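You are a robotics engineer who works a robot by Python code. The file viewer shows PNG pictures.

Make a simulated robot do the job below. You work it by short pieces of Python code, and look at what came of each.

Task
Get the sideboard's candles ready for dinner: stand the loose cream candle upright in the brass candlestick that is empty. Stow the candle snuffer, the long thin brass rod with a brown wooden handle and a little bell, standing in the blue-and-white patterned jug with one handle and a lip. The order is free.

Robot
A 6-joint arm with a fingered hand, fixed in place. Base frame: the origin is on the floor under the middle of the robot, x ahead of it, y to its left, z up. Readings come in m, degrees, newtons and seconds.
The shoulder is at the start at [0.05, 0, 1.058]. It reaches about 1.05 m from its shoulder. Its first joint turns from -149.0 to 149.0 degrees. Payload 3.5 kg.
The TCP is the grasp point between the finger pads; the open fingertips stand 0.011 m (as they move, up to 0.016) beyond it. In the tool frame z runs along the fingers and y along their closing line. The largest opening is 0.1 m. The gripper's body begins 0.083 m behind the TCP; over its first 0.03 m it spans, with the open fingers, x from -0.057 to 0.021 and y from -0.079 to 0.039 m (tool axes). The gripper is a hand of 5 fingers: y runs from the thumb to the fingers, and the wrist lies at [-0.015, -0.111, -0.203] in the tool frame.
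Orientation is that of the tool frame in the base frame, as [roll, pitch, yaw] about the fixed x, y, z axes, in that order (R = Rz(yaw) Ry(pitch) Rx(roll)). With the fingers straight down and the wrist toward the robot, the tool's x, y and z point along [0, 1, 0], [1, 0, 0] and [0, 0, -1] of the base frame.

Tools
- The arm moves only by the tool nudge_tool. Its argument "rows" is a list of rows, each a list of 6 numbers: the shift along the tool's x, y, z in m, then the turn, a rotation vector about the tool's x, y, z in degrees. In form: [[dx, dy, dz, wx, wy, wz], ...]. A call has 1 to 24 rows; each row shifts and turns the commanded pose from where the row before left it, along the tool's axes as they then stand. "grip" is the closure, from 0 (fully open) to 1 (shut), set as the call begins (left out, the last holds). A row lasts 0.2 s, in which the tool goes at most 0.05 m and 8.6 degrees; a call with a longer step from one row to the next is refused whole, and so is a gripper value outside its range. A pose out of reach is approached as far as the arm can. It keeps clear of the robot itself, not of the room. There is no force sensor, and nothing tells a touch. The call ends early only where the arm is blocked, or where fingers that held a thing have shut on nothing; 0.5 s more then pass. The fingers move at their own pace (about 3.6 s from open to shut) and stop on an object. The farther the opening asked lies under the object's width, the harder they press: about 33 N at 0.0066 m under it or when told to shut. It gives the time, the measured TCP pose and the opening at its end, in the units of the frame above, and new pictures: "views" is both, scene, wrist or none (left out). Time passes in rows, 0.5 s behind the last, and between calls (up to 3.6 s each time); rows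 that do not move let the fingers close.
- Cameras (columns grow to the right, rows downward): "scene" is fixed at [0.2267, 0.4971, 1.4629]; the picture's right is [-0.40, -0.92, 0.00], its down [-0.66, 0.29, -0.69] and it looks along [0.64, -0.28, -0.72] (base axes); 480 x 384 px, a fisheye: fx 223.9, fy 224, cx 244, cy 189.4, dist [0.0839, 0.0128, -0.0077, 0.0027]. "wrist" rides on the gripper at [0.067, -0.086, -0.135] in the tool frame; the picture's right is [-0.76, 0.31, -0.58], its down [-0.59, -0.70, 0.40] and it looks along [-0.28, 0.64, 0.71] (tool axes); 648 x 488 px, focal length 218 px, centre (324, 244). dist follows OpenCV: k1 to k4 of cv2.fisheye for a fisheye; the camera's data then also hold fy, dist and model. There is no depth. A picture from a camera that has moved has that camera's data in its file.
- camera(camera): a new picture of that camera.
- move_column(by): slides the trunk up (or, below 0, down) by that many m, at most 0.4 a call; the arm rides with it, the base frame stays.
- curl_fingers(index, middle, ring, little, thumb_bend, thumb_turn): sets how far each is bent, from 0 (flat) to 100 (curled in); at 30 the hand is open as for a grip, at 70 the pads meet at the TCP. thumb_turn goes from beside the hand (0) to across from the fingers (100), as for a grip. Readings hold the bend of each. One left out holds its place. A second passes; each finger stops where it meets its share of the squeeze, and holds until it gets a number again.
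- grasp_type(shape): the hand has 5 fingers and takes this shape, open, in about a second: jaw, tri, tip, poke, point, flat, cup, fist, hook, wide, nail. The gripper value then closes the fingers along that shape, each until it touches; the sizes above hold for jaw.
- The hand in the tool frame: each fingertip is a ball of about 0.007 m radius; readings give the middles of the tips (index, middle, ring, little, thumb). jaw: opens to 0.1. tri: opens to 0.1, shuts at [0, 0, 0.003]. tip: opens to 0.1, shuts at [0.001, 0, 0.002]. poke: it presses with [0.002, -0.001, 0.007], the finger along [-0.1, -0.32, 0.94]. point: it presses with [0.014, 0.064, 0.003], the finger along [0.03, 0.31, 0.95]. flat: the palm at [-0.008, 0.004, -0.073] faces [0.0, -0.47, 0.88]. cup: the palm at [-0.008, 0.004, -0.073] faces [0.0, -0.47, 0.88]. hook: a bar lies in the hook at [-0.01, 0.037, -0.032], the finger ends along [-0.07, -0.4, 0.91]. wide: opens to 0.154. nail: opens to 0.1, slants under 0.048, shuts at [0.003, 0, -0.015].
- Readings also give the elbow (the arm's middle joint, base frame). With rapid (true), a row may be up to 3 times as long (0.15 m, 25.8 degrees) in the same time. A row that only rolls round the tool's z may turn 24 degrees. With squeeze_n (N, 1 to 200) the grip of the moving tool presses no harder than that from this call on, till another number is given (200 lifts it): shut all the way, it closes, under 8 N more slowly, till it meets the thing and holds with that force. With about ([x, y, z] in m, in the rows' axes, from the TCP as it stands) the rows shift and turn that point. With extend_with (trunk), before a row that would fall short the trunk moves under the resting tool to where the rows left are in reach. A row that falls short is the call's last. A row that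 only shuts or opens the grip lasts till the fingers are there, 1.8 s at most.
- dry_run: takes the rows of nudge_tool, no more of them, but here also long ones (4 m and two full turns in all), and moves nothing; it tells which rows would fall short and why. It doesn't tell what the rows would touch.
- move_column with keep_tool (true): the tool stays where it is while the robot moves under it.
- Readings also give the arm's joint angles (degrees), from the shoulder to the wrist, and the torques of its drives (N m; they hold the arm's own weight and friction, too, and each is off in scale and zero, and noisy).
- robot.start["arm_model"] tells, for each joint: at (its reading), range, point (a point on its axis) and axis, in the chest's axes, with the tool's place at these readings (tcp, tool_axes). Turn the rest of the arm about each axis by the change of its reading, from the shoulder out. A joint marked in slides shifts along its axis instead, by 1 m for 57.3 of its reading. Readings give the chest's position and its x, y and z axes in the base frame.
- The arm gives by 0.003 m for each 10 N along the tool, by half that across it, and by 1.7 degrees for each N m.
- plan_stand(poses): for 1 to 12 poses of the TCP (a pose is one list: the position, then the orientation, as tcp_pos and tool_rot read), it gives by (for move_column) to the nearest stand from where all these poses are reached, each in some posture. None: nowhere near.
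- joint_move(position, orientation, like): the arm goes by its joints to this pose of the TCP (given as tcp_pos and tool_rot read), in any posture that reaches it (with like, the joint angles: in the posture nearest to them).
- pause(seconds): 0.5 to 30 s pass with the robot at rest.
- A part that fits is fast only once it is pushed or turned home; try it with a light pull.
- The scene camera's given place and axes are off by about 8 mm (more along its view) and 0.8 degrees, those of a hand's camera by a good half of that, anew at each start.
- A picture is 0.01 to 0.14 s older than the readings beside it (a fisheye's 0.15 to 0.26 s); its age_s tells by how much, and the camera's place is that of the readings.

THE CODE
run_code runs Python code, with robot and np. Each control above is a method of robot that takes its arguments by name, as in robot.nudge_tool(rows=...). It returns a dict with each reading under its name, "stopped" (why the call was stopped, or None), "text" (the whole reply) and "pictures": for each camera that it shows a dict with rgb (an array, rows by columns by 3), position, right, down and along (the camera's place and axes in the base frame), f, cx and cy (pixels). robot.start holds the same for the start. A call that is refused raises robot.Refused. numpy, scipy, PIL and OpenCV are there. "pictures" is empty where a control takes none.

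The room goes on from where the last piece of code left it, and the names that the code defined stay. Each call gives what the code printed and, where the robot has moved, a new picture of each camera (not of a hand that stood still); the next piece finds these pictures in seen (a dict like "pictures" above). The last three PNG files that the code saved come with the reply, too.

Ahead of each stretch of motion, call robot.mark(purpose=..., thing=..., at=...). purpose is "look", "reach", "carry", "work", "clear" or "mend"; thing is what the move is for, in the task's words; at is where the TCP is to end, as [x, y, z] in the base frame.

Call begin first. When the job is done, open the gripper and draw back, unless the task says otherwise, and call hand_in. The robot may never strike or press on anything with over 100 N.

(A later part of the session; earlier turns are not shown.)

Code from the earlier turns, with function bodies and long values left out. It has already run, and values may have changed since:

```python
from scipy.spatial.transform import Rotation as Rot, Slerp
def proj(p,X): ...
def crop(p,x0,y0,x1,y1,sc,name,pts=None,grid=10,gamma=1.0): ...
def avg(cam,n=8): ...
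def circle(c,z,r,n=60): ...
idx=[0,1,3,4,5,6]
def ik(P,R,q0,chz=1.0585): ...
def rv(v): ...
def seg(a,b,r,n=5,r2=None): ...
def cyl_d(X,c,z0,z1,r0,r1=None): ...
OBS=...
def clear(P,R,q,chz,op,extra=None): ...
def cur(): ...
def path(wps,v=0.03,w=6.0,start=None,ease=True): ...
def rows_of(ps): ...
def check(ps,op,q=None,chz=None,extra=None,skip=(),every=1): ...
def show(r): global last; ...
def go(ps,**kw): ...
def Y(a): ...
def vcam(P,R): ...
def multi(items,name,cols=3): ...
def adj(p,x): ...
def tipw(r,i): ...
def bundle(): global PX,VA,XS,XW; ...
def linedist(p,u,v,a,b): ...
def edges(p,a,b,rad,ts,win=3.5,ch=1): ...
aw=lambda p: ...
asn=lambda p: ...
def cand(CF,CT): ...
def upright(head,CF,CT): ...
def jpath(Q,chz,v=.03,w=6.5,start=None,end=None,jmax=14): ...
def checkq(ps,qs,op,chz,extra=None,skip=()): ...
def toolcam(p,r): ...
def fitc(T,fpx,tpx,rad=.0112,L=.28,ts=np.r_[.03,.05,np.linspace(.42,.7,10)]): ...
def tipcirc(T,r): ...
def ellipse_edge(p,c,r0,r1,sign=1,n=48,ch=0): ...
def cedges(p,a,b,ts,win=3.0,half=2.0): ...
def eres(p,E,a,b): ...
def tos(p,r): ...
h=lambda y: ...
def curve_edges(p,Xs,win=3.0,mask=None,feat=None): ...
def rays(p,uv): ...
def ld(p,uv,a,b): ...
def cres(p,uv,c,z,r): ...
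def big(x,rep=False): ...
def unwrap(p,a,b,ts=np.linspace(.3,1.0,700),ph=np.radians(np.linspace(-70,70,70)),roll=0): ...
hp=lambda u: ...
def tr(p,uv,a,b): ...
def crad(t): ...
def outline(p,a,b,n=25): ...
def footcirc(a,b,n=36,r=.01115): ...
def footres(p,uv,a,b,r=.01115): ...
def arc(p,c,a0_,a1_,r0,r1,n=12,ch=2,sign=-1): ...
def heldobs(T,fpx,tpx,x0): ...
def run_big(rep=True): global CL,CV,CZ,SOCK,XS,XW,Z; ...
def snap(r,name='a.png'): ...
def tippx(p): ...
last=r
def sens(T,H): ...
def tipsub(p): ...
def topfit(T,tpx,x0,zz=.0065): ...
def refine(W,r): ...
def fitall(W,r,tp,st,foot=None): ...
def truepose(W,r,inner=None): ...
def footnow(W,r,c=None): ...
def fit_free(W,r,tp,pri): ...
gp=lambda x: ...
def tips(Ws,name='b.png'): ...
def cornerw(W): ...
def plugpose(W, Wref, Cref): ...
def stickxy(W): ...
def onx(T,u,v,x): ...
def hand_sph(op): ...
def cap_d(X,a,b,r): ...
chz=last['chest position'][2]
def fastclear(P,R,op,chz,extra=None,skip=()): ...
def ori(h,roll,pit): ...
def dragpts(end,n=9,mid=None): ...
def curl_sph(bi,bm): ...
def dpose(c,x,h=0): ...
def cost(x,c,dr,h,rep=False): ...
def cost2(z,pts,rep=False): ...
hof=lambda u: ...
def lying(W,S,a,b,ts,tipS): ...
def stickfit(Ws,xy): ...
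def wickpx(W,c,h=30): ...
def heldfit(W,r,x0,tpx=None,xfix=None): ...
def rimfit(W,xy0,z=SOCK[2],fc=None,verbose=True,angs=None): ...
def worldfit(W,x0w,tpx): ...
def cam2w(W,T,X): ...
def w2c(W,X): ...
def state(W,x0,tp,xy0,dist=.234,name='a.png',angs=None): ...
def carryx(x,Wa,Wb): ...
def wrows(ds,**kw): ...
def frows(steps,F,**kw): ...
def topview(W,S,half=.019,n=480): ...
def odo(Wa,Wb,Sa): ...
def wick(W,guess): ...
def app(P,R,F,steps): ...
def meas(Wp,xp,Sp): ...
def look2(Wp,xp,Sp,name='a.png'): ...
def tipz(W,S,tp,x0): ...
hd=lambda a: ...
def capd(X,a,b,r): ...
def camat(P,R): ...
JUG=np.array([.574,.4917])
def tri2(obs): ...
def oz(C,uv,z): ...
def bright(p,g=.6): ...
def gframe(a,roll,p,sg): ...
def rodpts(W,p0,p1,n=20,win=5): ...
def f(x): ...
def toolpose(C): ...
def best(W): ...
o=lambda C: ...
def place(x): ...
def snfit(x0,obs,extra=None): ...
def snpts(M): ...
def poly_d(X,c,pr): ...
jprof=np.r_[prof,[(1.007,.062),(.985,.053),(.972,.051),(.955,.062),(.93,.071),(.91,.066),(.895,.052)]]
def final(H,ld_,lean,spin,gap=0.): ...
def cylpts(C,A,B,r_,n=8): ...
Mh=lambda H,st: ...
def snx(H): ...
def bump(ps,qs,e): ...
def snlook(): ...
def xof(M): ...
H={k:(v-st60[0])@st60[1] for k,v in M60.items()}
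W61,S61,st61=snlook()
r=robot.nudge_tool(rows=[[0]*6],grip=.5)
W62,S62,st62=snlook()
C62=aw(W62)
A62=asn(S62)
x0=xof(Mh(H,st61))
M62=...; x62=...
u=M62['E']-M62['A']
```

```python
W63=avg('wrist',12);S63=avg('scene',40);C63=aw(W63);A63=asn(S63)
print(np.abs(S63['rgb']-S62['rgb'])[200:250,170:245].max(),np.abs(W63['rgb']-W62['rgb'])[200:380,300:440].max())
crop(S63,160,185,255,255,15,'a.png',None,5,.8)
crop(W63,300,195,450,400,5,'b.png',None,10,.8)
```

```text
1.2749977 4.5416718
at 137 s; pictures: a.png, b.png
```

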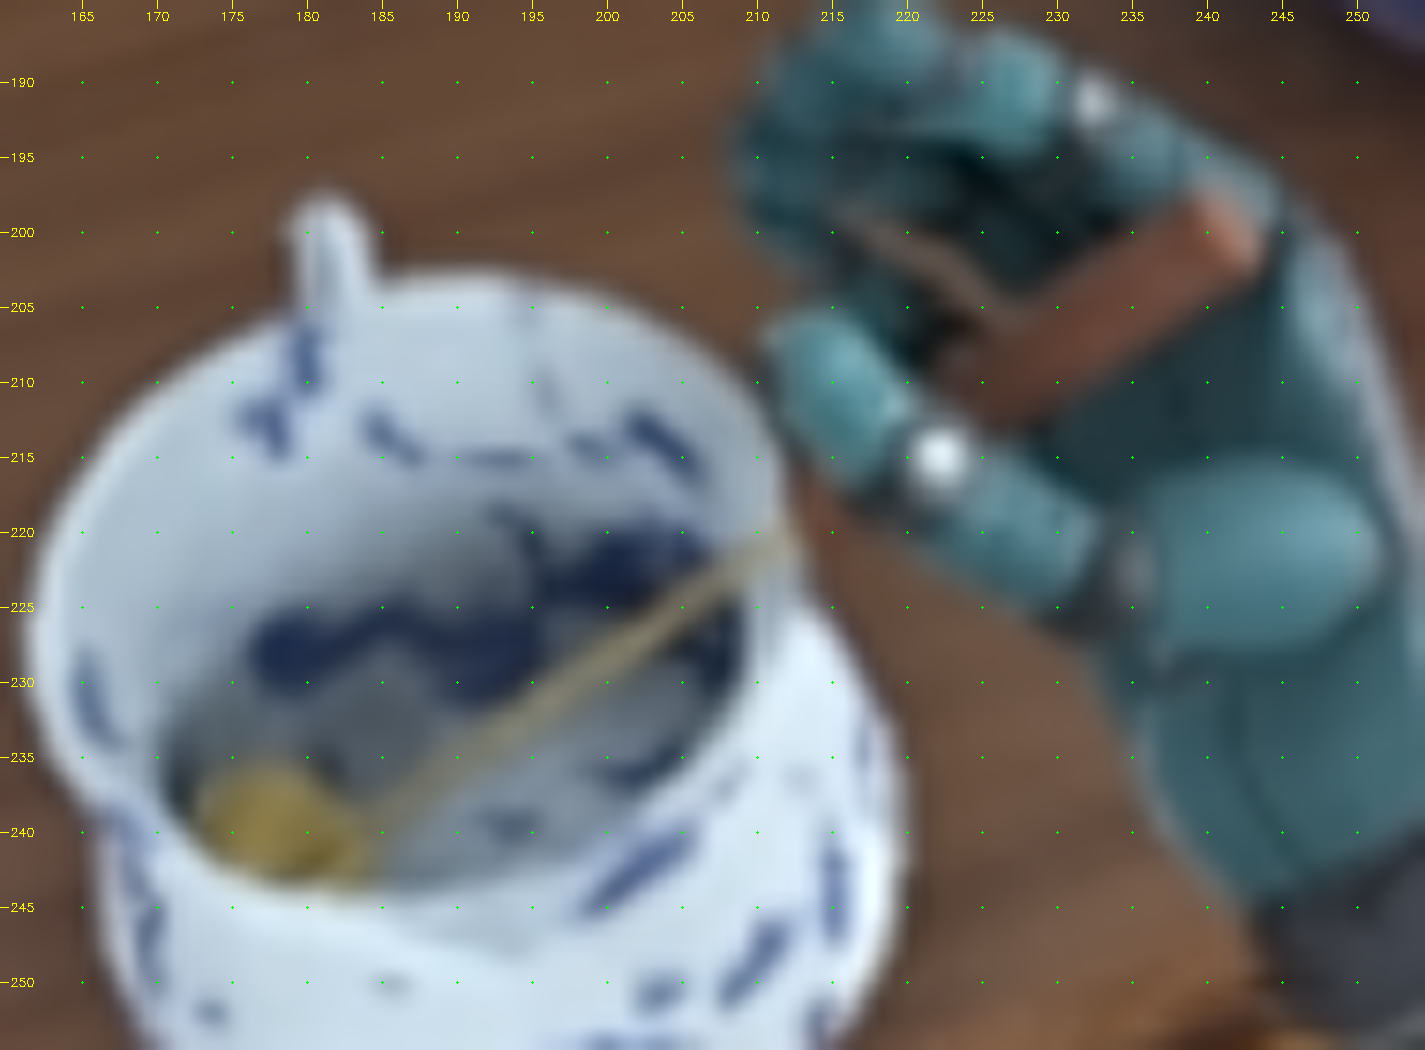

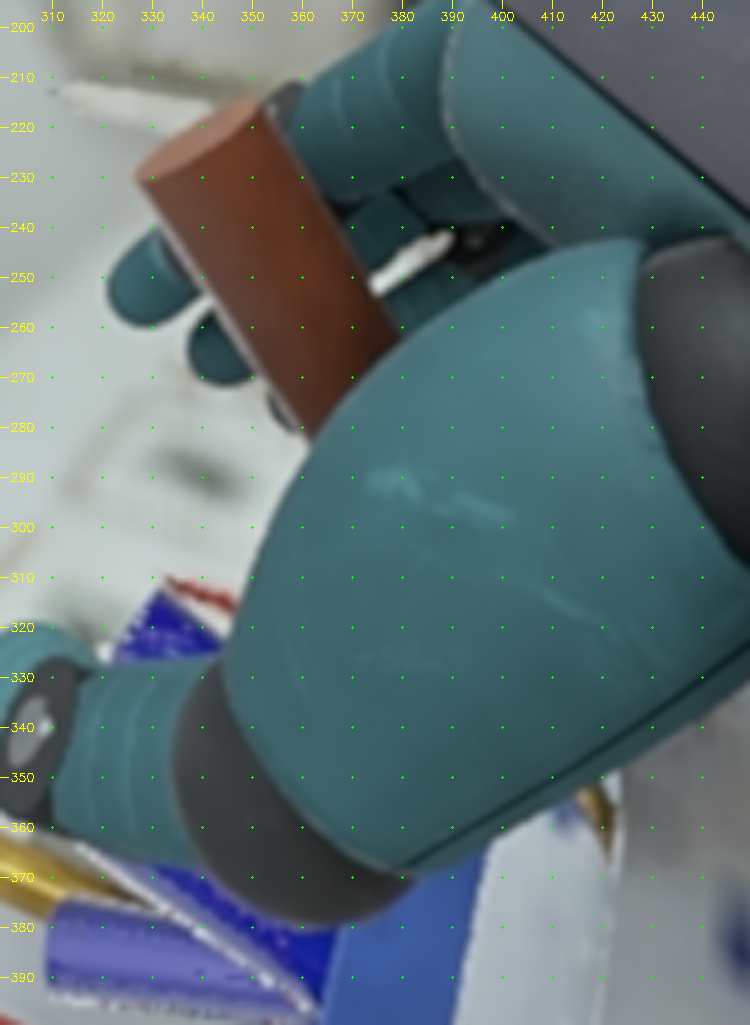

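```python
ax0=(M62['E']-M62['A']);ax0/=np.linalg.norm(ax0);tiles=[];fits={}
for sp in(-110,-70,-35,0,50,180):
    xs=x62.copy();xs[3:]=np.degrees(Rot.from_matrix(rv(ax0*sp)@rv(x62[3:])).as_rotvec());R0=rv(xs[3:])
    x_,M_=snfit(xs,[(C63,'E',(339,222.3),.7),(A63,'E',(241.3,200),1.),(C63,'rod',np.array([(419,356)]),.0007),(A63,'rod',np.array([(190,235.3),(200,228.3),(210,221.3)]),.002),(C63,'hnd',np.array([(370.5,272.5)]),.0005)],lambda M,x:np.r_[np.degrees(Rot.from_matrix(rv(x[3:])@R0.T).as_rotvec())@ax0/1.])
    u=M_['E']-M_['A'];print(sp,'lean',np.degrees(np.arctan2(np.hypot(*u[:2]),u[2])).round(1),(np.degrees(np.arctan2(u[1],u[0]))%360).round(1),'low',M_['S'][:,2].min().round(4),'rmax',np.linalg.norm(M_['S'][:,:2]-JUG,axis=1).max().round(4))
    tiles.append((bright(S63,.8),190,232,25,proj(A63,snpts(M_))));fits[sp]=(x_,M_)
multi(tiles,'a.png')
```

```text
[   0.5601    0.4269    1.0092   81.7222  -58.3664 -142.8018] cost 1.6 {'A': array([0.5738, 0.5496, 0.9229]), 'J': array([0.5601, 0.4269, 1.0092]), 'E': array([0.5459, 0.3527, 1.0645])} bell [0.6038 0.5333 0.9097] 0.8916
-110 lean 54.6 261.9 low 0.8917 rmax 0.0703
[   0.5605    0.427     1.0098  120.8478  -45.776  -101.7403] cost 2.0 {'A': array([0.5758, 0.5465, 0.9194]), 'J': array([0.5605, 0.427 , 1.0098]), 'E': array([0.545 , 0.3524, 1.0643])} bell [0.6116 0.5435 0.9265] 0.9077
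-70 lean 53.6 261.0 low 0.9073 rmax 0.0814
[  0.5603   0.4272   1.0101 141.1327 -31.5314 -59.5871] cost 2.2 {'A': array([0.5787, 0.5437, 0.9163]), 'J': array([0.5603, 0.4272, 1.0101]), 'E': array([0.5449, 0.3523, 1.0642])} bell [0.6057 0.5537 0.9389] 0.9241
-35 lean 52.7 260.0 low 0.9129 rmax 0.0863
[  0.5597   0.4274   1.01   148.5263 -15.0481 -15.5621] cost 2.2 {'A': array([0.5818, 0.5418, 0.9144]), 'J': array([0.5597, 0.4274, 1.01  ]), 'E': array([0.5454, 0.3525, 1.0643])} bell [0.5903 0.5611 0.9443] 0.9341
0 lean 52.1 259.1 low 0.9122 rmax 0.0877
[  0.5587   0.4275   1.0092 138.7883  10.5562  45.1659] cost 2.2 {'A': array([0.5841, 0.542 , 0.9146]), 'J': array([0.5587, 0.4275, 1.0092]), 'E': array([0.5473, 0.3531, 1.0649])} bell [0.5625 0.5614 0.937 ] 0.9226
50 lean 52.0 259.0 low 0.9113 rmax 0.0864
[  0.5587   0.4271   1.0082  17.3874  59.2829 155.8522] cost 1.8 {'A': array([0.5758, 0.5512, 0.9246]), 'J': array([0.5587, 0.4271, 1.0082]), 'E': array([0.5486, 0.3535, 1.0653])} bell [0.5671 0.5297 0.8963] 0.8832
180 lean 54.8 262.1 low 0.8833 rmax 0.0633
at 137 s; pictures: a.png
```

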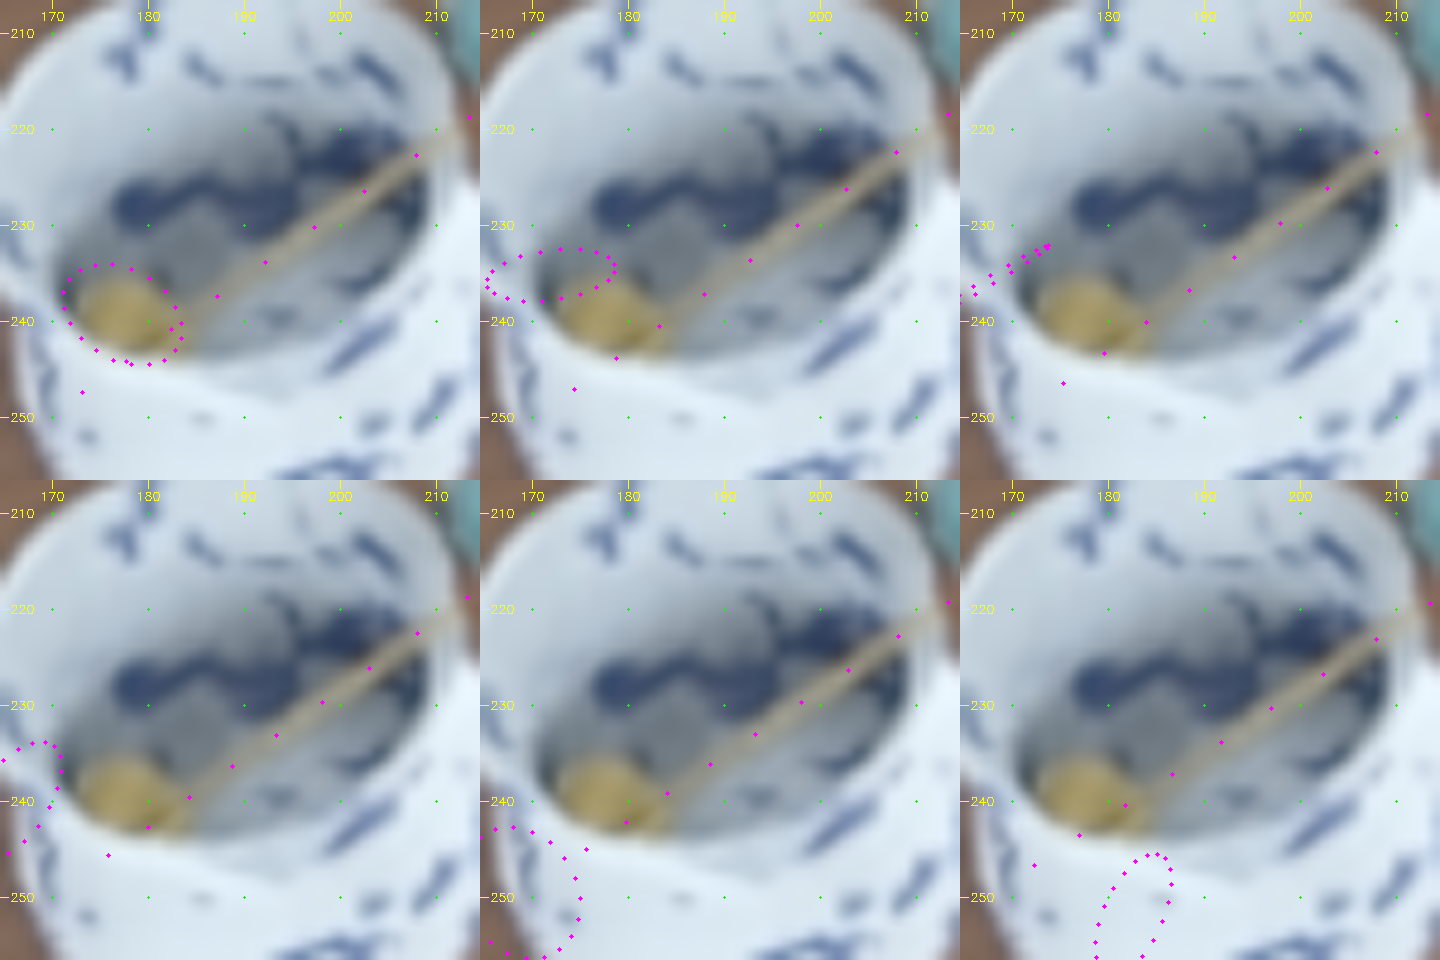

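```python
xs=fits[-110][0].copy()
x63,M63=snfit(xs,[(C63,'E',(339,222.3),.7),(A63,'E',(241.3,200),1.),(C63,'rod',np.array([(419,356)]),.0007),(A63,'rod',np.array([(190,235.3),(200,228.3),(210,221.3)]),.002),(C63,'hnd',np.array([(370.5,272.5)]),.0005),(A63,'bell',np.array([(172.3,239),(174.5,236),(178,235.2),(181.5,237),(184.5,241)]),.7)])
M62=M63;print(M63['S'][:,2].min(),np.linalg.norm(M63['S'][:,:2]-JUG,axis=1).max())
k_=np.linalg.norm(M63['S'][:,:2]-JUG,axis=1);print(sorted([(round(z,3),round(r_,3)) for z,r_ in zip(M63['S'][:,2],k_) if r_>=k_[M63['S'][:,2]<=z].max()]))
jprof=np.array([(.884,.05),(.895,.063),(.91,.073),(.93,.077),(.955,.068),(.975,.058),(1.004,.067),(1.004,.062),(.985,.053),(.972,.051),(.955,.062),(.93,.071),(.91,.066),(.9,.06),(.889,.05)])
def poseB(H,ld_,lean,ra,za,spin=0):
    ax=H['E']-H['A'];ax/=np.linalg.norm(ax);m=H['B'].mean(0)-H['A'];m-=ax*(ax@m);m/=np.linalg.norm(m)
    U=np.cos(np.radians(lean))*np.array([0,0,1.])+np.sin(np.radians(lean))*hd(ld_);Mw=-hd(ld_);Mw=Mw-U*(U@Mw);Mw/=np.linalg.norm(Mw);Mw=rv(U*spin)@Mw
    R=np.c_[U,Mw,np.cross(U,Mw)]@np.array([ax,m,np.cross(ax,m)]);return np.r_[JUG,za]-ra*hd(ld_)-R@H['A'],R
ah=M63['E']-M63['J'];ah/=np.linalg.norm(ah);P0,R0=st62;q0=ik(P0,R0,last['joint angles'],chz);print(R0.T@ah)
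osn=OBS.pop('snuf')
res=[]
for rho in range(-90,46,15):
  for dp in(0,12):
    Rg=rv(ah*rho)@R0@rv([0,dp,0]);Pg=M63['J']+.06*ah-Rg@[0,0,.001];qg=ik(Pg,Rg,q0,chz);cg=fastclear(Pg,Rg,.04,chz)[0][0]
    print(rho,dp,qg[idx].round(0),cg)
    if cg[0]<.008 or qg[3]<.3 or abs(qg[5])>105: continue
    Hn={k:(v-Pg)@Rg for k,v in M63.items()}
    for ld_ in range(120,331,15):
        Pb,Rb=poseB(Hn,ld_,39,.026,.895);c,L,q5=fastclear(Pb,Rb,.04,chz)
        if c[0][0]>.008 and L>.487 and q5<105: res.append((round(abs(rho)+np.degrees(Rot.from_matrix(Rb@Rg.T).magnitude())),rho,dp,ld_,ik(Pb,Rb,qg,chz)[idx].round(0),c[0]))
for x_ in sorted(res,key=lambda t:t[0])[:30]: print(x_)
```

```text
[   0.56      0.4269    1.009    70.1417  -60.6689 -150.5413] cost 1.9 {'A': array([0.5734, 0.5501, 0.9233]), 'J': array([0.56  , 0.4269, 1.009 ]), 'E': array([0.5465, 0.3529, 1.0647])} bell [0.5997 0.5315 0.9059] 0.8888
0.8887877947603607 0.06649328999913803
[(np.float64(0.889), np.float64(0.049)), (np.float64(0.89), np.float64(0.056)), (np.float64(0.893), np.float64(0.061)), (np.float64(0.898), np.float64(0.062)), (np.float64(0.898), np.float64(0.065)), (np.float64(0.902), np.float64(0.065)), (np.float64(0.904), np.float64(0.066))]
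[ 0.9492  0.2479 -0.1937]
-90 0 [-56.  91.   7. 124.  96.  29.] (0.0397, 'tips', 'jug')
-90 12 [-58.  88.   8. 117. 101.  38.] (0.0365, 'tips', 'jug')
-75 0 [-58.  87.   4. 113.  85.  33.] (0.0417, 'tips', 'jug')
-75 12 [-59.  83.   6. 106.  91.  44.] (0.0378, 'tips', 'jug')
-60 0 [-58.  81.   2. 100.  75.  41.] (0.0427, 'tips', 'jug')
-60 12 [-58.  78.   4.  92.  82.  52.] (0.038, 'tips', 'jug')
-45 0 [-56.  75.   1.  83.  66.  52.] (0.0426, 'tips', 'jug')
-45 12 [-56.  72.   3.  77.  76.  63.] (0.0369, 'tips', 'jug')
-30 0 [-52.  69.   1.  62.  61.  67.] (0.0413, 'tips', 'jug')
-30 12 [-53.  67.   3.  58.  72.  76.] (0.0349, 'tips', 'jug')
-15 0 [-46.  64.   1.  39.  61.  83.] (0.039, 'tips', 'jug')
-15 12 [-47.  63.   3.  39.  73.  90.] (0.0321, 'tips', 'jug')
0 0 [-40.  61.   2.  17.  66.  97.] (0.0261, 'wrist', 'top')
0 12 [-42.  60.   5.  19.  77. 103.] (0.011, 'wrist', 'top')
15 0 [-34.  60.   4.  -2.  74. 107.] (0.0009, 'wrist', 'top')
15 12 [-36.  60.   6.   2.  83. 112.] (-0.0111, 'wrist', 'top')
30 0 [-29.  61.   6. -17.  83. 114.] (-0.0316, 'wrist', 'top')
30 12 [-31.  61.   9. -12.  92. 120.] (-0.0479, 'wrist', 'top')
45 0 [-25.  64.   9. -30.  93. 119.] (-0.0744, 'wrist', 'top')
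45 12 [-27.  63.  11. -24. 101. 124.] (-0.0943, 'wrist', 'top')
(82, 0, 12, 150, array([-43.,  78.,   1., -43.,  30.,  79.]), (0.0435, 'palm', 'jug'))
(83, 0, 12, 165, array([-36.,  78.,   2., -64.,  47., 100.]), (0.0435, 'palm', 'jug'))
(84, 0, 0, 135, array([-54.,  81.,   1.,  46.,  20., -15.]), (0.0544, 'tips', 'jug'))
(84, 0, 12, 135, array([-50.,  78.,   1.,   5.,  22.,  31.]), (0.0424, 'palm', 'jug'))
(86, 0, 0, 180, array([-31.,  81.,   1., -77.,  55., 106.]), (0.047, 'thumb', 'jug'))
(86, 0, 12, 180, array([-30.,  79.,   4., -73.,  66., 110.]), (0.0435, 'palm', 'jug'))
(87, 0, 0, 120, array([-59.,  82.,   4.,  70.,  37., -38.]), (0.0544, 'tips', 'jug'))
(87, 0, 12, 120, array([-56.,  79.,   3.,  48.,  31., -11.]), (0.0372, 'palm', 'jug'))
(91, 0, 0, 195, array([-26.,  82.,   4., -83.,  74., 111.]), (0.0506, 'tips', 'jug'))
(91, 0, 12, 195, array([-26.,  80.,   6., -78.,  84., 115.]), (0.0435, 'palm', 'jug'))
(97, -15, 12, 150, array([-48.,  73.,   1.,  -5.,  37.,  43.]), (0.0408, 'palm', 'jug'))
(98, -15, 12, 165, array([-40.,  73.,   1., -36.,  45.,  74.]), (0.0408, 'palm', 'jug'))
(98, 0, 0, 210, array([-24.,  83.,   8., -85.,  92., 113.]), (0.0246, 'wrist', 'shade'))
(98, 0, 12, 210, array([-24.,  81.,  10., -81., 100., 119.]), (0.0105, 'wrist', 'lamp'))
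(99, -15, 0, 135, array([-59.,  77.,   2.,  49.,  41., -16.]), (0.0527, 'palm', 'jug'))
(99, -15, 12, 135, array([-55.,  74.,   2.,  28.,  40.,   9.]), (0.0362, 'palm', 'jug'))
(101, -15, 12, 180, array([-33.,  74.,   2., -54.,  60.,  94.]), (0.0408, 'palm', 'jug'))
(102, -15, 0, 120, array([-63.,  78.,   6.,  63.,  56., -32.]), (0.0519, 'palm', 'jug'))
(102, -15, 12, 120, array([-60.,  75.,   5.,  49.,  51., -13.]), (0.0327, 'palm', 'jug'))
(106, -15, 0, 195, array([-28.,  77.,   2., -67.,  66., 100.]), (0.0529, 'tips', 'jug'))
(106, -15, 12, 195, array([-27.,  75.,   4., -64.,  76., 106.]), (0.0408, 'palm', 'jug'))
(112, -30, 0, 150, array([-57.,  72.,   2.,  33.,  49.,   2.]), (0.0458, 'tips', 'jug'))
(112, -30, 12, 150, array([-53.,  70.,   2.,  16.,  52.,  23.]), (0.0392, 'palm', 'jug'))
(113, -30, 12, 165, array([-46.,  69.,   1.,  -9.,  51.,  50.]), (0.0392, 'palm', 'jug'))
(113, -15, 0, 210, array([-24.,  78.,   5., -73.,  83., 108.]), (0.0513, 'wrist', 'lamp'))
(113, -15, 12, 210, array([-24.,  76.,   8., -70.,  92., 114.]), (0.0267, 'wrist', 'lamp'))
(114, -30, 0, 135, array([-63.,  74.,   5.,  50.,  61., -17.]), (0.0456, 'fing', 'jug'))
(114, -30, 12, 135, array([-59.,  71.,   5.,  36.,  59.,   1.]), (0.0325, 'palm', 'jug'))
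(116, -30, 12, 180, array([-37.,  69.,   1., -32.,  59.,  75.]), (0.0392, 'palm', 'jug'))
(117, -30, 0, 120, array([-65.,  75.,   8.,  60.,  74., -29.]), (0.0485, 'fing', 'jug'))
at 137 s; pictures: none, as the robot has not moved
```

```python
Rg=rv(ah*-14)@R0@rv([0,10,0]);Pg=M63['J']+.058*ah-Rg@[0,-.001,.002]
OBS['snuf']=osn
ps=path([(Pg,Rg)],v=.014,w=4.5,start=st62);q=q0
ok=True
for p_,r_ in ps:
    q=ik(p_,r_,q,chz);c=fastclear(p_,r_,.042,chz)[0];print(p_.round(3),q[idx].round(1),c[:3]);ok&=c[0][0]>.003
del OBS['snuf']
tx=robot.dry_run(rows=rows_of(ps))['text'];print(tx)
if ok and 'every row' in tx:
    robot.mark(purpose="mend",thing="candle snuffer",at=Pg.round(4).tolist())
    r=go(ps,grip=.58);print(r['fingertips'])
    W64=avg('wrist',8);C64=aw(W64);st64=best(W64);S64=avg('scene',20);A64=asn(S64)
    crop(W64,230,200,480,420,5,'a.png',np.r_[proj(C64,snpts(M63)),cylpts(C64,M63['J'],M63['E'],.0078)],10,.8)
    crop(S64,160,185,270,260,12,'b.png',proj(A64,snpts(M63)),5,.8)
```

```text
[0.565 0.409 1.074] [-41.7  65.7   3.2  18.8  62.3  93.8] [(0.0069, 'fing', 'snuf'), (0.0257, 'fing', 'jug'), (0.04, 'wrist', 'top')]
[0.564 0.405 1.07 ] [-42.4  65.2   3.2  21.2  63.4  93.1] [(0.007, 'fing', 'snuf'), (0.0256, 'tips', 'jug'), (0.0378, 'wrist', 'top')]
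[0.56  0.398 1.062] [-43.7  64.3   3.1  25.9  65.6  91.9] [(0.0084, 'fing', 'snuf'), (0.0239, 'tips', 'jug'), (0.0366, 'wrist', 'top')]
[0.557 0.391 1.054] [-45.   63.6   3.2  30.5  67.8  91. ] [(0.0101, 'fing', 'snuf'), (0.0253, 'tips', 'jug'), (0.0363, 'wrist', 'top')]
[0.553 0.383 1.046] [-46.3  62.9   3.2  34.9  70.   90.3] [(0.0119, 'tips', 'snuf'), (0.03, 'tips', 'jug'), (0.0346, 'wrist', 'top')]
[0.552 0.379 1.042] [-46.9  62.7   3.2  37.1  71.   90.1] [(0.0109, 'thumb', 'snuf'), (0.0333, 'tips', 'jug'), (0.0375, 'palm', 'top')]
every row is in reach
fingertips at the last pose, as now bent (base frame): [[0.577, 0.361, 1.045], [0.582, 0.371, 1.033], [0.587, 0.381, 1.02], [0.588, 0.384, 1.001], [0.525, 0.4, 1.048]]
{'stopped': None, 't': 138.4, 'tcp_pos': [0.5505, 0.3794, 1.0413], 'tool_rot': [-8.4, -41.7, -118.1], 'opening': 0.0433, 'bend': [53.0, 54.0, 53.0, 53.0, 52.0, 100.0], 'joint angles': [-46.6, 62.7, 0.0, 3.1, 36.7, 70.9, 90.2], 'joint torques': [-0.32, 15.08, -0.01, -12.48, -0.8, 0.92, -0.18], 'chest position': [-0.001, 0.0016, 1.1411]}
[[0.0055, 0.0273, 0.0041], [-0.0112, 0.0282, 0.0032], [-0.0282, 0.0292, 0.001], [-0.0435, 0.0307, -0.012], [-0.0011, -0.0286, 0.0018]]
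readings [0.5505 0.3794 1.0413] camera [0.5517 0.3795 1.0412] fk [0.5518 0.3768 1.0438]
at 138 s; pictures: scene, wrist, a.png, b.png
```

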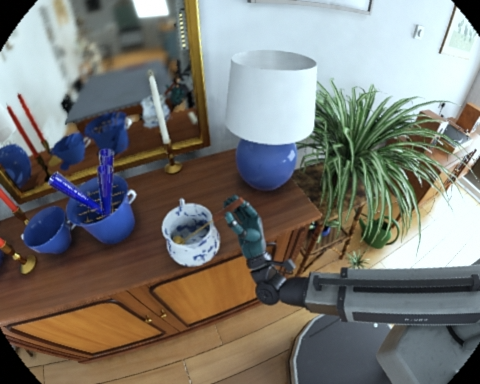

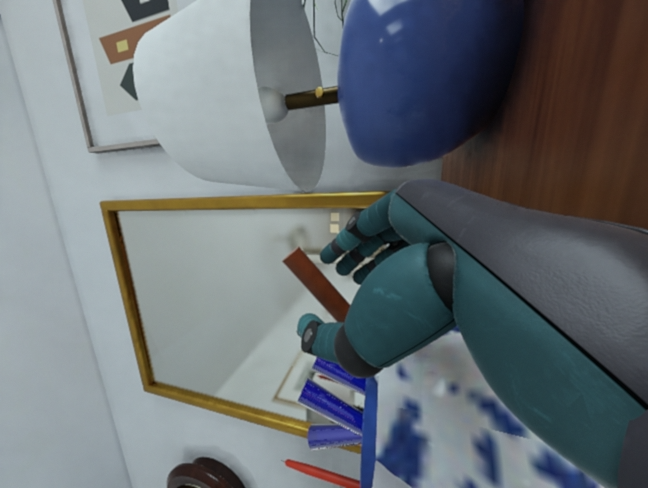

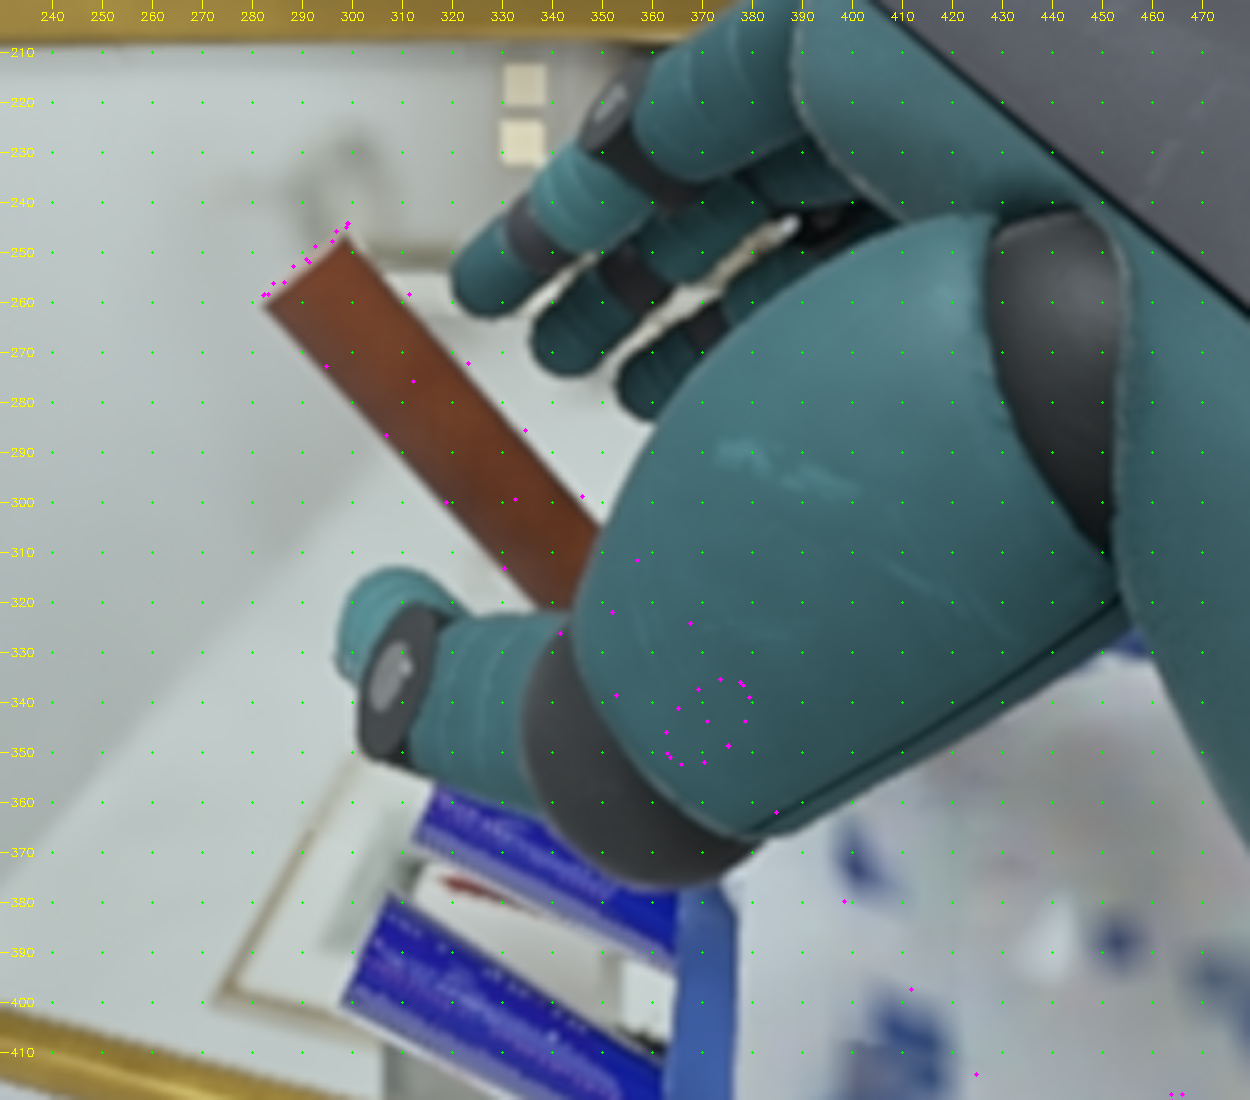

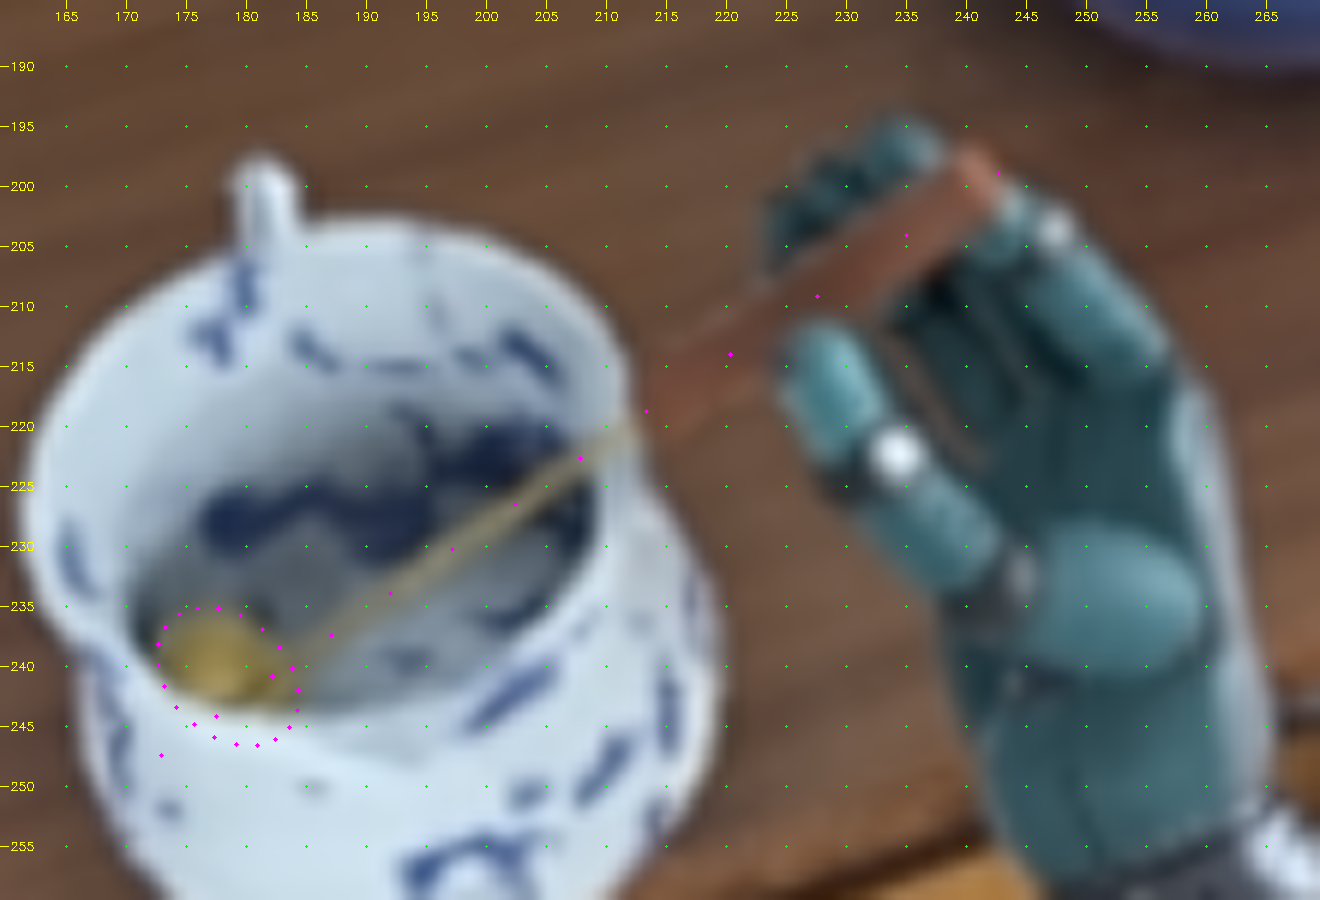

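```python
r=robot.nudge_tool(rows=[[0]*6],grip=1.0,squeeze_n=14);show(r);print(r['fingertips'])
W65=avg('wrist',8);C65=aw(W65);st65=best(W65);S65=avg('scene',20);A65=asn(S65)
crop(W65,230,200,480,420,5,'a.png',np.r_[proj(C65,snpts(M63)),cylpts(C65,M63['J'],M63['E'],.0078)],10,.8)
crop(S65,160,185,270,260,12,'b.png',proj(A65,snpts(M63)),5,.8)
```

```text
{'stopped': None, 't': 140.9, 'tcp_pos': [0.5518, 0.3816, 1.0413], 'tool_rot': [-8.4, -41.8, -117.9], 'opening': 0.0114, 'bend': [65.0, 68.0, 71.0, 70.0, 65.0, 100.0], 'joint angles': [-46.6, 62.7, 0.0, 3.2, 36.6, 70.8, 90.2], 'joint torques': [0.75, 14.07, -0.22, -13.39, -0.48, 1.01, -0.23], 'chest position': [-0.0011, 0.0017, 1.1411]}
[[0.0057, 0.0148, 0.004], [-0.0113, 0.0101, 0.0038], [-0.0279, 0.0071, 0.0001], [-0.044, 0.0103, -0.0112], [0.0005, -0.0132, 0.0019]]
readings [0.5518 0.3816 1.0413] camera [0.5517 0.3803 1.0416] fk [0.5529 0.3784 1.0429]
at 141 s; pictures: scene, wrist, a.png, b.png
```

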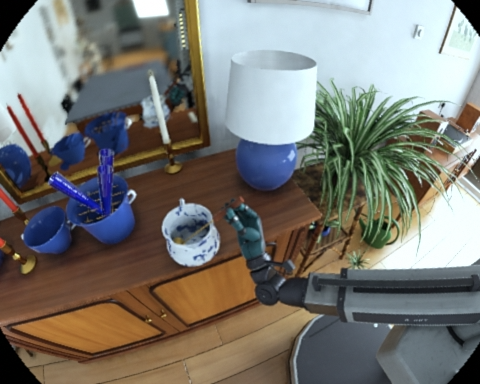

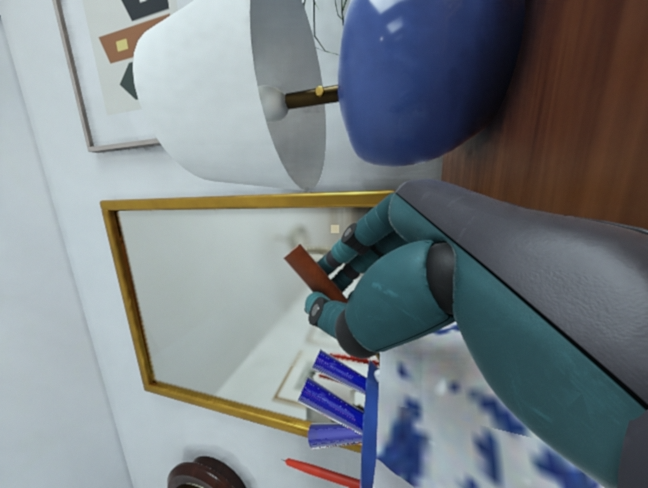

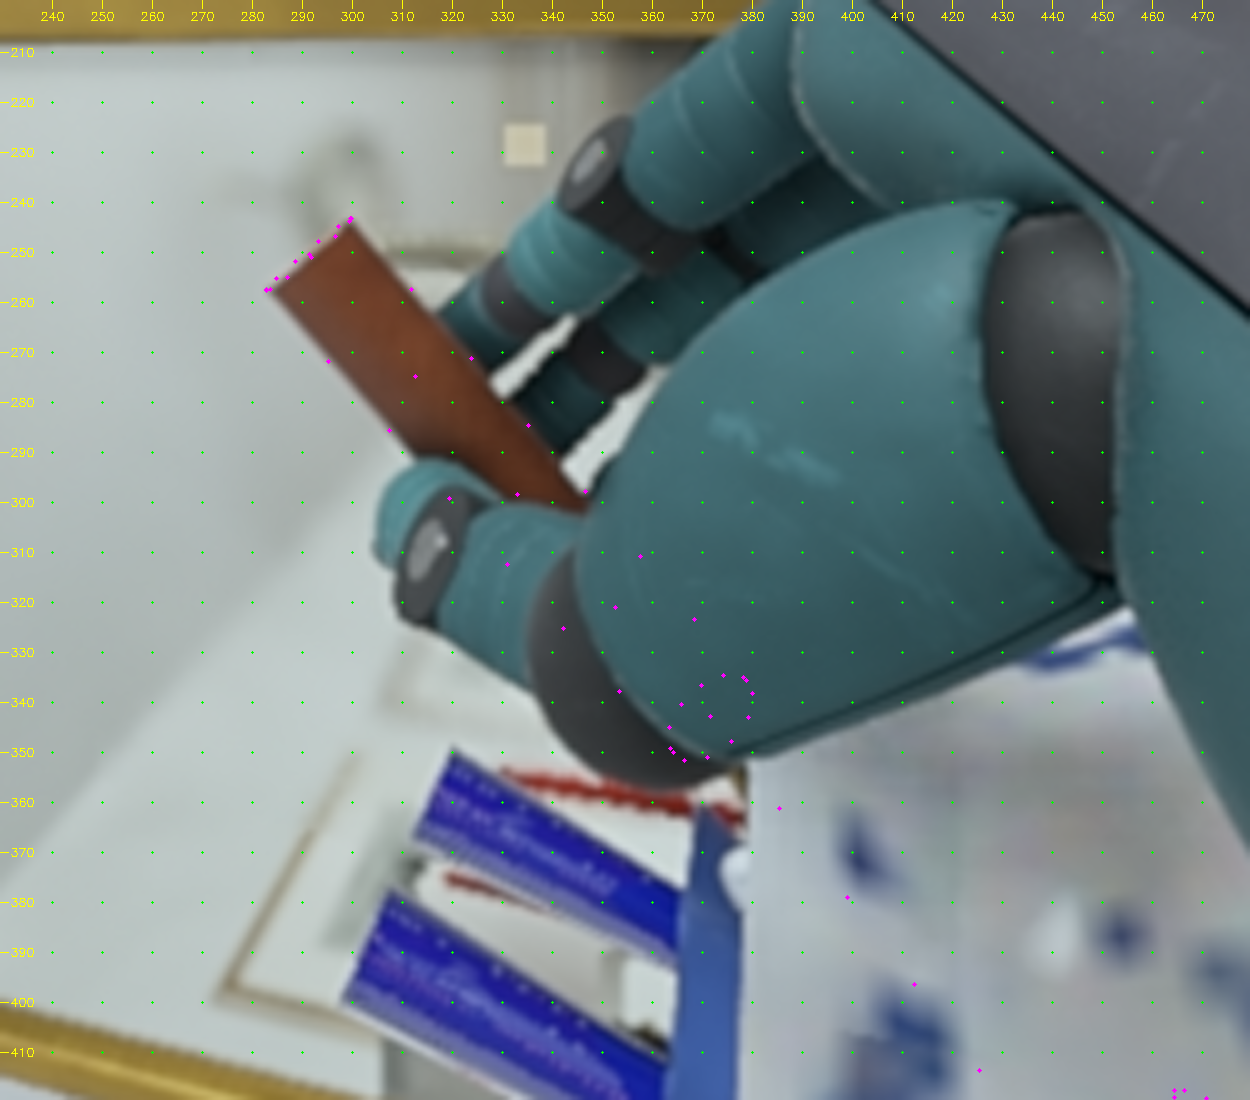

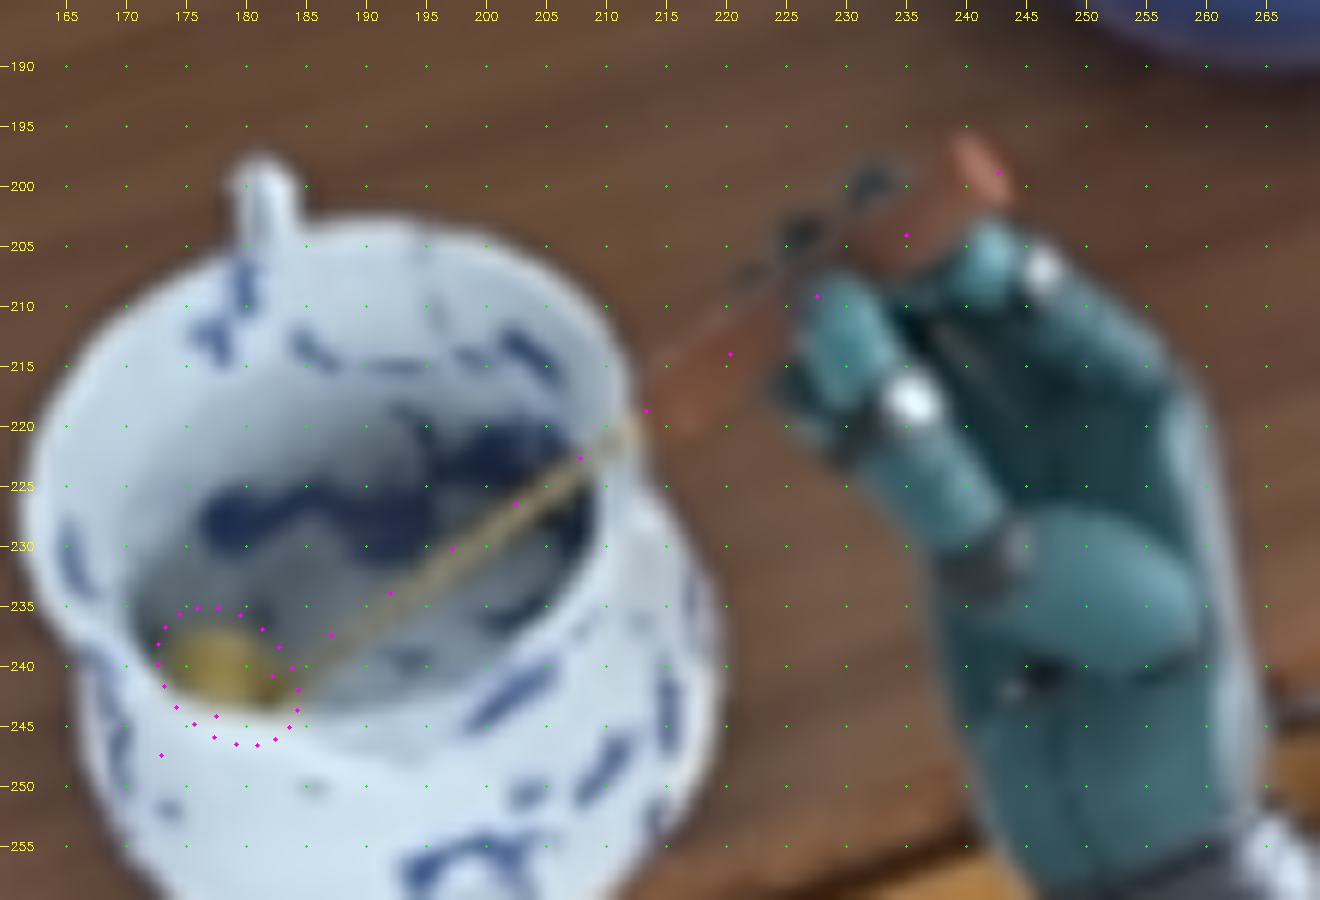

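```python
x65,M65=snfit(x63,[(C65,'E',(291.7,251),.7),(A65,'E',(241.3,199),1.),(C65,'rod',np.array([(377.5,354)]),.0007),(A65,'rod',np.array([(190,235.8),(200,228.6),(210,221.4)]),.002),(C65,'hnd',np.array([(320,284)]),.0005),(A65,'bell',np.array([(172.7,240),(175,237.4),(178.5,236.6),(182,238.5),(184.8,242.5)]),.7)],lambda M,x:np.r_[(M['S'][:,2].min()-.8895)/.002])
H={k:(v-st65[0])@st65[1] for k,v in M65.items()};bc=H['S'].mean(0);print({k:H[k].round(4) for k in 'AJE'})
qg=ik(*st65,last['joint angles'],chz)
for ld_ in(125,135,145):
    Pb,Rb=poseB(H,ld_,39.5,.027,.895);print(ld_,Pb.round(3),ik(Pb,Rb,qg,chz)[idx].round(1),fastclear(Pb,Rb,.04,chz)[0][0],fastclear(Pb,Rb,.04,chz,snx(H))[0][0])
LD=138
Pi,Ri=poseB(H,LD,30,.012,.905)
sl=Slerp([0,1],Rot.from_matrix([st65[1],Ri]));b0=st65[0]+st65[1]@bc;b1=Pi+Ri@bc
wp=[]
for t,f_,z in((.18,.25,.921),(.55,.62,.927)):
    Rr=sl(t).as_matrix();b=b0+(b1-b0)*f_;b[2]=z;wp.append((b-Rr@bc,Rr))
ps=path(wp+[(Pi,Ri)],v=.025,w=5.5,start=st65);q=qg
for p_,r_ in ps:
    q=ik(p_,r_,q,chz);print(p_.round(3),(p_+r_@bc-np.r_[JUG,0]).round(3),q[idx].round(1),fastclear(p_,r_,.015,chz,snx(H))[0][:2],fastclear(p_,r_,.015,chz)[0][0])
print(robot.dry_run(rows=rows_of(ps))['text'])
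```

```text
[   0.5593    0.4279    1.0093   64.0327  -60.6608 -153.692 ] cost 1.5 {'A': array([0.5704, 0.5518, 0.9243]), 'J': array([0.5593, 0.4279, 1.0093]), 'E': array([0.5475, 0.3535, 1.065 ])} bell [0.5949 0.5327 0.905 ] 0.8884
{'A': array([-0.1971, -0.0657,  0.0096]), 'J': array([-0.055 , -0.0161,  0.0037]), 'E': array([0.0352, 0.009 , 0.0014])}
125 [0.514 0.575 1.057] [-56.9  76.1   3.2  42.9  40.   -8.8] (0.0358, 'palm', 'jug') (0.0, 'snuf', 'jug')
135 [0.5   0.563 1.057] [-53.1  75.4   1.8  23.7  33.2  10.7] (0.0398, 'palm', 'jug') (0.0, 'snuf', 'jug')
145 [0.489 0.549 1.057] [-48.4  75.    0.9  -2.8  31.   37.4] (0.0426, 'palm', 'jug') (0.0, 'snuf', 'jug')
[0.552 0.381 1.041] [0.007 0.052 0.917] [-46.9  62.6   3.3  36.7  71.   90. ] [(-0.0027, 'snuf', 'jug'), (0.0048, 'snuf', 'top')] (0.0241, 'tips', 'jug')
[0.551 0.383 1.049] [0.008 0.049 0.918] [-46.6  63.2   3.   35.4  69.8  88. ] [(0.0003, 'snuf', 'jug'), (0.0062, 'snuf', 'top')] (0.0236, 'tips', 'jug')
[0.548 0.389 1.064] [0.009 0.043 0.92 ] [-46.   64.5   2.4  32.8  67.3  84.1] [(0.0047, 'snuf', 'jug'), (0.0091, 'snuf', 'top')] (0.0268, 'tips', 'jug')
[0.546 0.396 1.076] [0.01  0.036 0.921] [-45.6  65.8   1.8  30.4  64.7  80.2] [(0.0096, 'snuf', 'jug'), (0.0112, 'snuf', 'top')] (0.0328, 'tips', 'jug')
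[0.543 0.405 1.087] [0.011 0.031 0.921] [-45.3  67.    1.4  28.1  62.1  76.3] [(0.0124, 'snuf', 'top'), (0.0134, 'snuf', 'jug')] (0.0386, 'fing', 'jug')
[0.54  0.415 1.097] [0.012 0.026 0.923] [-45.2  68.5   1.   26.2  59.2  72.2] [(0.0153, 'snuf', 'top'), (0.0172, 'snuf', 'jug')] (0.0445, 'fing', 'jug')
[0.536 0.427 1.107] [0.012 0.022 0.925] [-45.4  70.    0.7  24.5  56.1  68. ] [(0.0189, 'snuf', 'top'), (0.0207, 'snuf', 'jug')] (0.0509, 'fing', 'jug')
[0.533 0.44  1.115] [0.013 0.018 0.927] [-45.6  71.5   0.5  23.1  52.9  63.7] [(0.0224, 'snuf', 'top'), (0.0234, 'snuf', 'jug')] (0.0569, 'fing', 'jug')
[0.53  0.452 1.12 ] [0.014 0.013 0.928] [-46.   72.9   0.3  21.8  49.8  59.5] [(0.0247, 'snuf', 'top'), (0.0248, 'snuf', 'jug')] (0.0617, 'palm', 'jug')
[0.526 0.465 1.121] [0.015 0.009 0.926] [-46.3  73.9   0.2  20.6  46.8  55.3] [(0.0241, 'snuf', 'jug'), (0.0251, 'snuf', 'top')] (0.0632, 'palm', 'jug')
[0.523 0.477 1.12 ] [0.016 0.004 0.925] [-46.8  74.9   0.2  19.6  43.9  51.1] [(0.0224, 'snuf', 'jug'), (0.0248, 'snuf', 'top')] (0.064, 'palm', 'jug')
[0.52  0.49  1.118] [ 0.016 -0.001  0.923] [-47.3  75.8   0.2  19.   40.9  46.6] [(0.0206, 'snuf', 'jug'), (0.0249, 'snuf', 'top')] (0.0646, 'palm', 'jug')
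[0.517 0.503 1.114] [ 0.017 -0.006  0.922] [-47.9  76.6   0.3  18.7  38.   41.8] [(0.0183, 'snuf', 'jug'), (0.0243, 'snuf', 'top')] (0.0648, 'palm', 'jug')
[0.514 0.516 1.109] [ 0.018 -0.009  0.92 ] [-48.7  77.3   0.4  19.   35.1  36.8] [(0.0158, 'snuf', 'jug'), (0.0232, 'snuf', 'top')] (0.0643, 'palm', 'jug')
[0.511 0.529 1.102] [ 0.018 -0.013  0.918] [-49.5  77.9   0.6  19.7  32.3  31.2] [(0.0133, 'snuf', 'jug'), (0.0216, 'snuf', 'top')] (0.0627, 'palm', 'jug')
[0.508 0.543 1.092] [ 0.019 -0.015  0.915] [-50.5  78.3   0.9  21.2  29.7  25.1] [(0.0111, 'snuf', 'jug'), (0.0188, 'snuf', 'top')] (0.0598, 'palm', 'jug')
[0.507 0.55  1.087] [ 0.019 -0.016  0.914] [-51.   78.4   1.1  22.2  28.6  21.9] [(0.0101, 'snuf', 'jug'), (0.0171, 'snuf', 'top')] (0.0577, 'palm', 'jug')
every row is in reach
fingertips at the last pose, as now bent (base frame): [[0.514, 0.553, 1.102], [0.521, 0.547, 1.087], [0.527, 0.536, 1.074], [0.534, 0.52, 1.068], [0.497, 0.553, 1.079]]
at 141 s; pictures: scene, wrist
```

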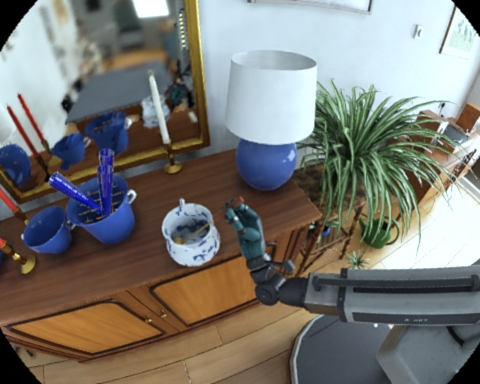

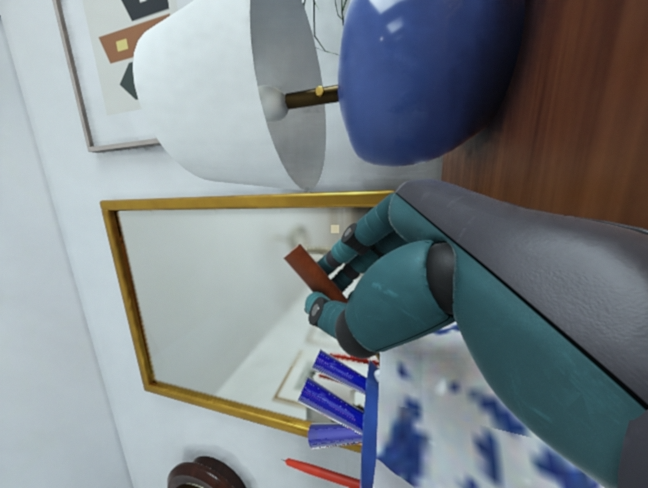

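```python
wp[1]=(wp[1][0]+.005*hd(50),wp[1][1])
ps=path(wp+[(Pi,Ri)],v=.025,w=5.5,start=st65)
print(min(fastclear(p_,r_,.015,chz,snx(H))[0][0] for p_,r_ in ps[3:]))
tx=robot.dry_run(rows=rows_of(ps))['text'];assert 'every row' in tx
robot.mark(purpose="mend",thing="candle snuffer",at=poseB(H,LD,39.5,.027,.895)[0].round(4).tolist())
r=go(ps);print(r['fingertips'])
def snlook2():
    W=avg('wrist',8);C=aw(W);st=best(W);S=avg('scene',24);M=Mh(H,st);J=np.r_[circle(JUG,1.004,.066,60)]
    crop(W,260,220,600,488,4,'a.png',np.r_[proj(C,snpts(M)),cylpts(C,M['J'],M['E'],.0076),proj(C,J)],10,.7)
    crop(S,135,190,230,270,13,'b.png',proj(asn(S),snpts(M)),5,.75)
    return W,S,st
W66,S66,st66=snlook2()
```

```text
(0.0096, 'snuf', 'jug')
{'stopped': None, 't': 144.6, 'tcp_pos': [0.5054, 0.5519, 1.0874], 'tool_rot': [106.3, -42.7, 144.7], 'opening': 0.0109, 'bend': [65.0, 68.0, 70.0, 70.0, 65.0, 100.0], 'joint angles': [-50.9, 78.5, 0.0, 1.0, 21.9, 28.6, 22.4], 'joint torques': [0.4, 15.68, -0.11, -6.16, -0.45, 1.35, -0.15], 'chest position': [-0.001, 0.0017, 1.1411]}
[[0.0057, 0.014, 0.0024], [-0.0119, 0.0097, 0.0028], [-0.0272, 0.0071, -0.0003], [-0.044, 0.0103, -0.0112], [0.0001, -0.0141, 0.0033]]
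readings [0.5054 0.5519 1.0874] camera [0.5064 0.5498 1.0874] fk [0.5066 0.5489 1.0889]
at 145 s; pictures: scene, wrist, a.png, b.png
```

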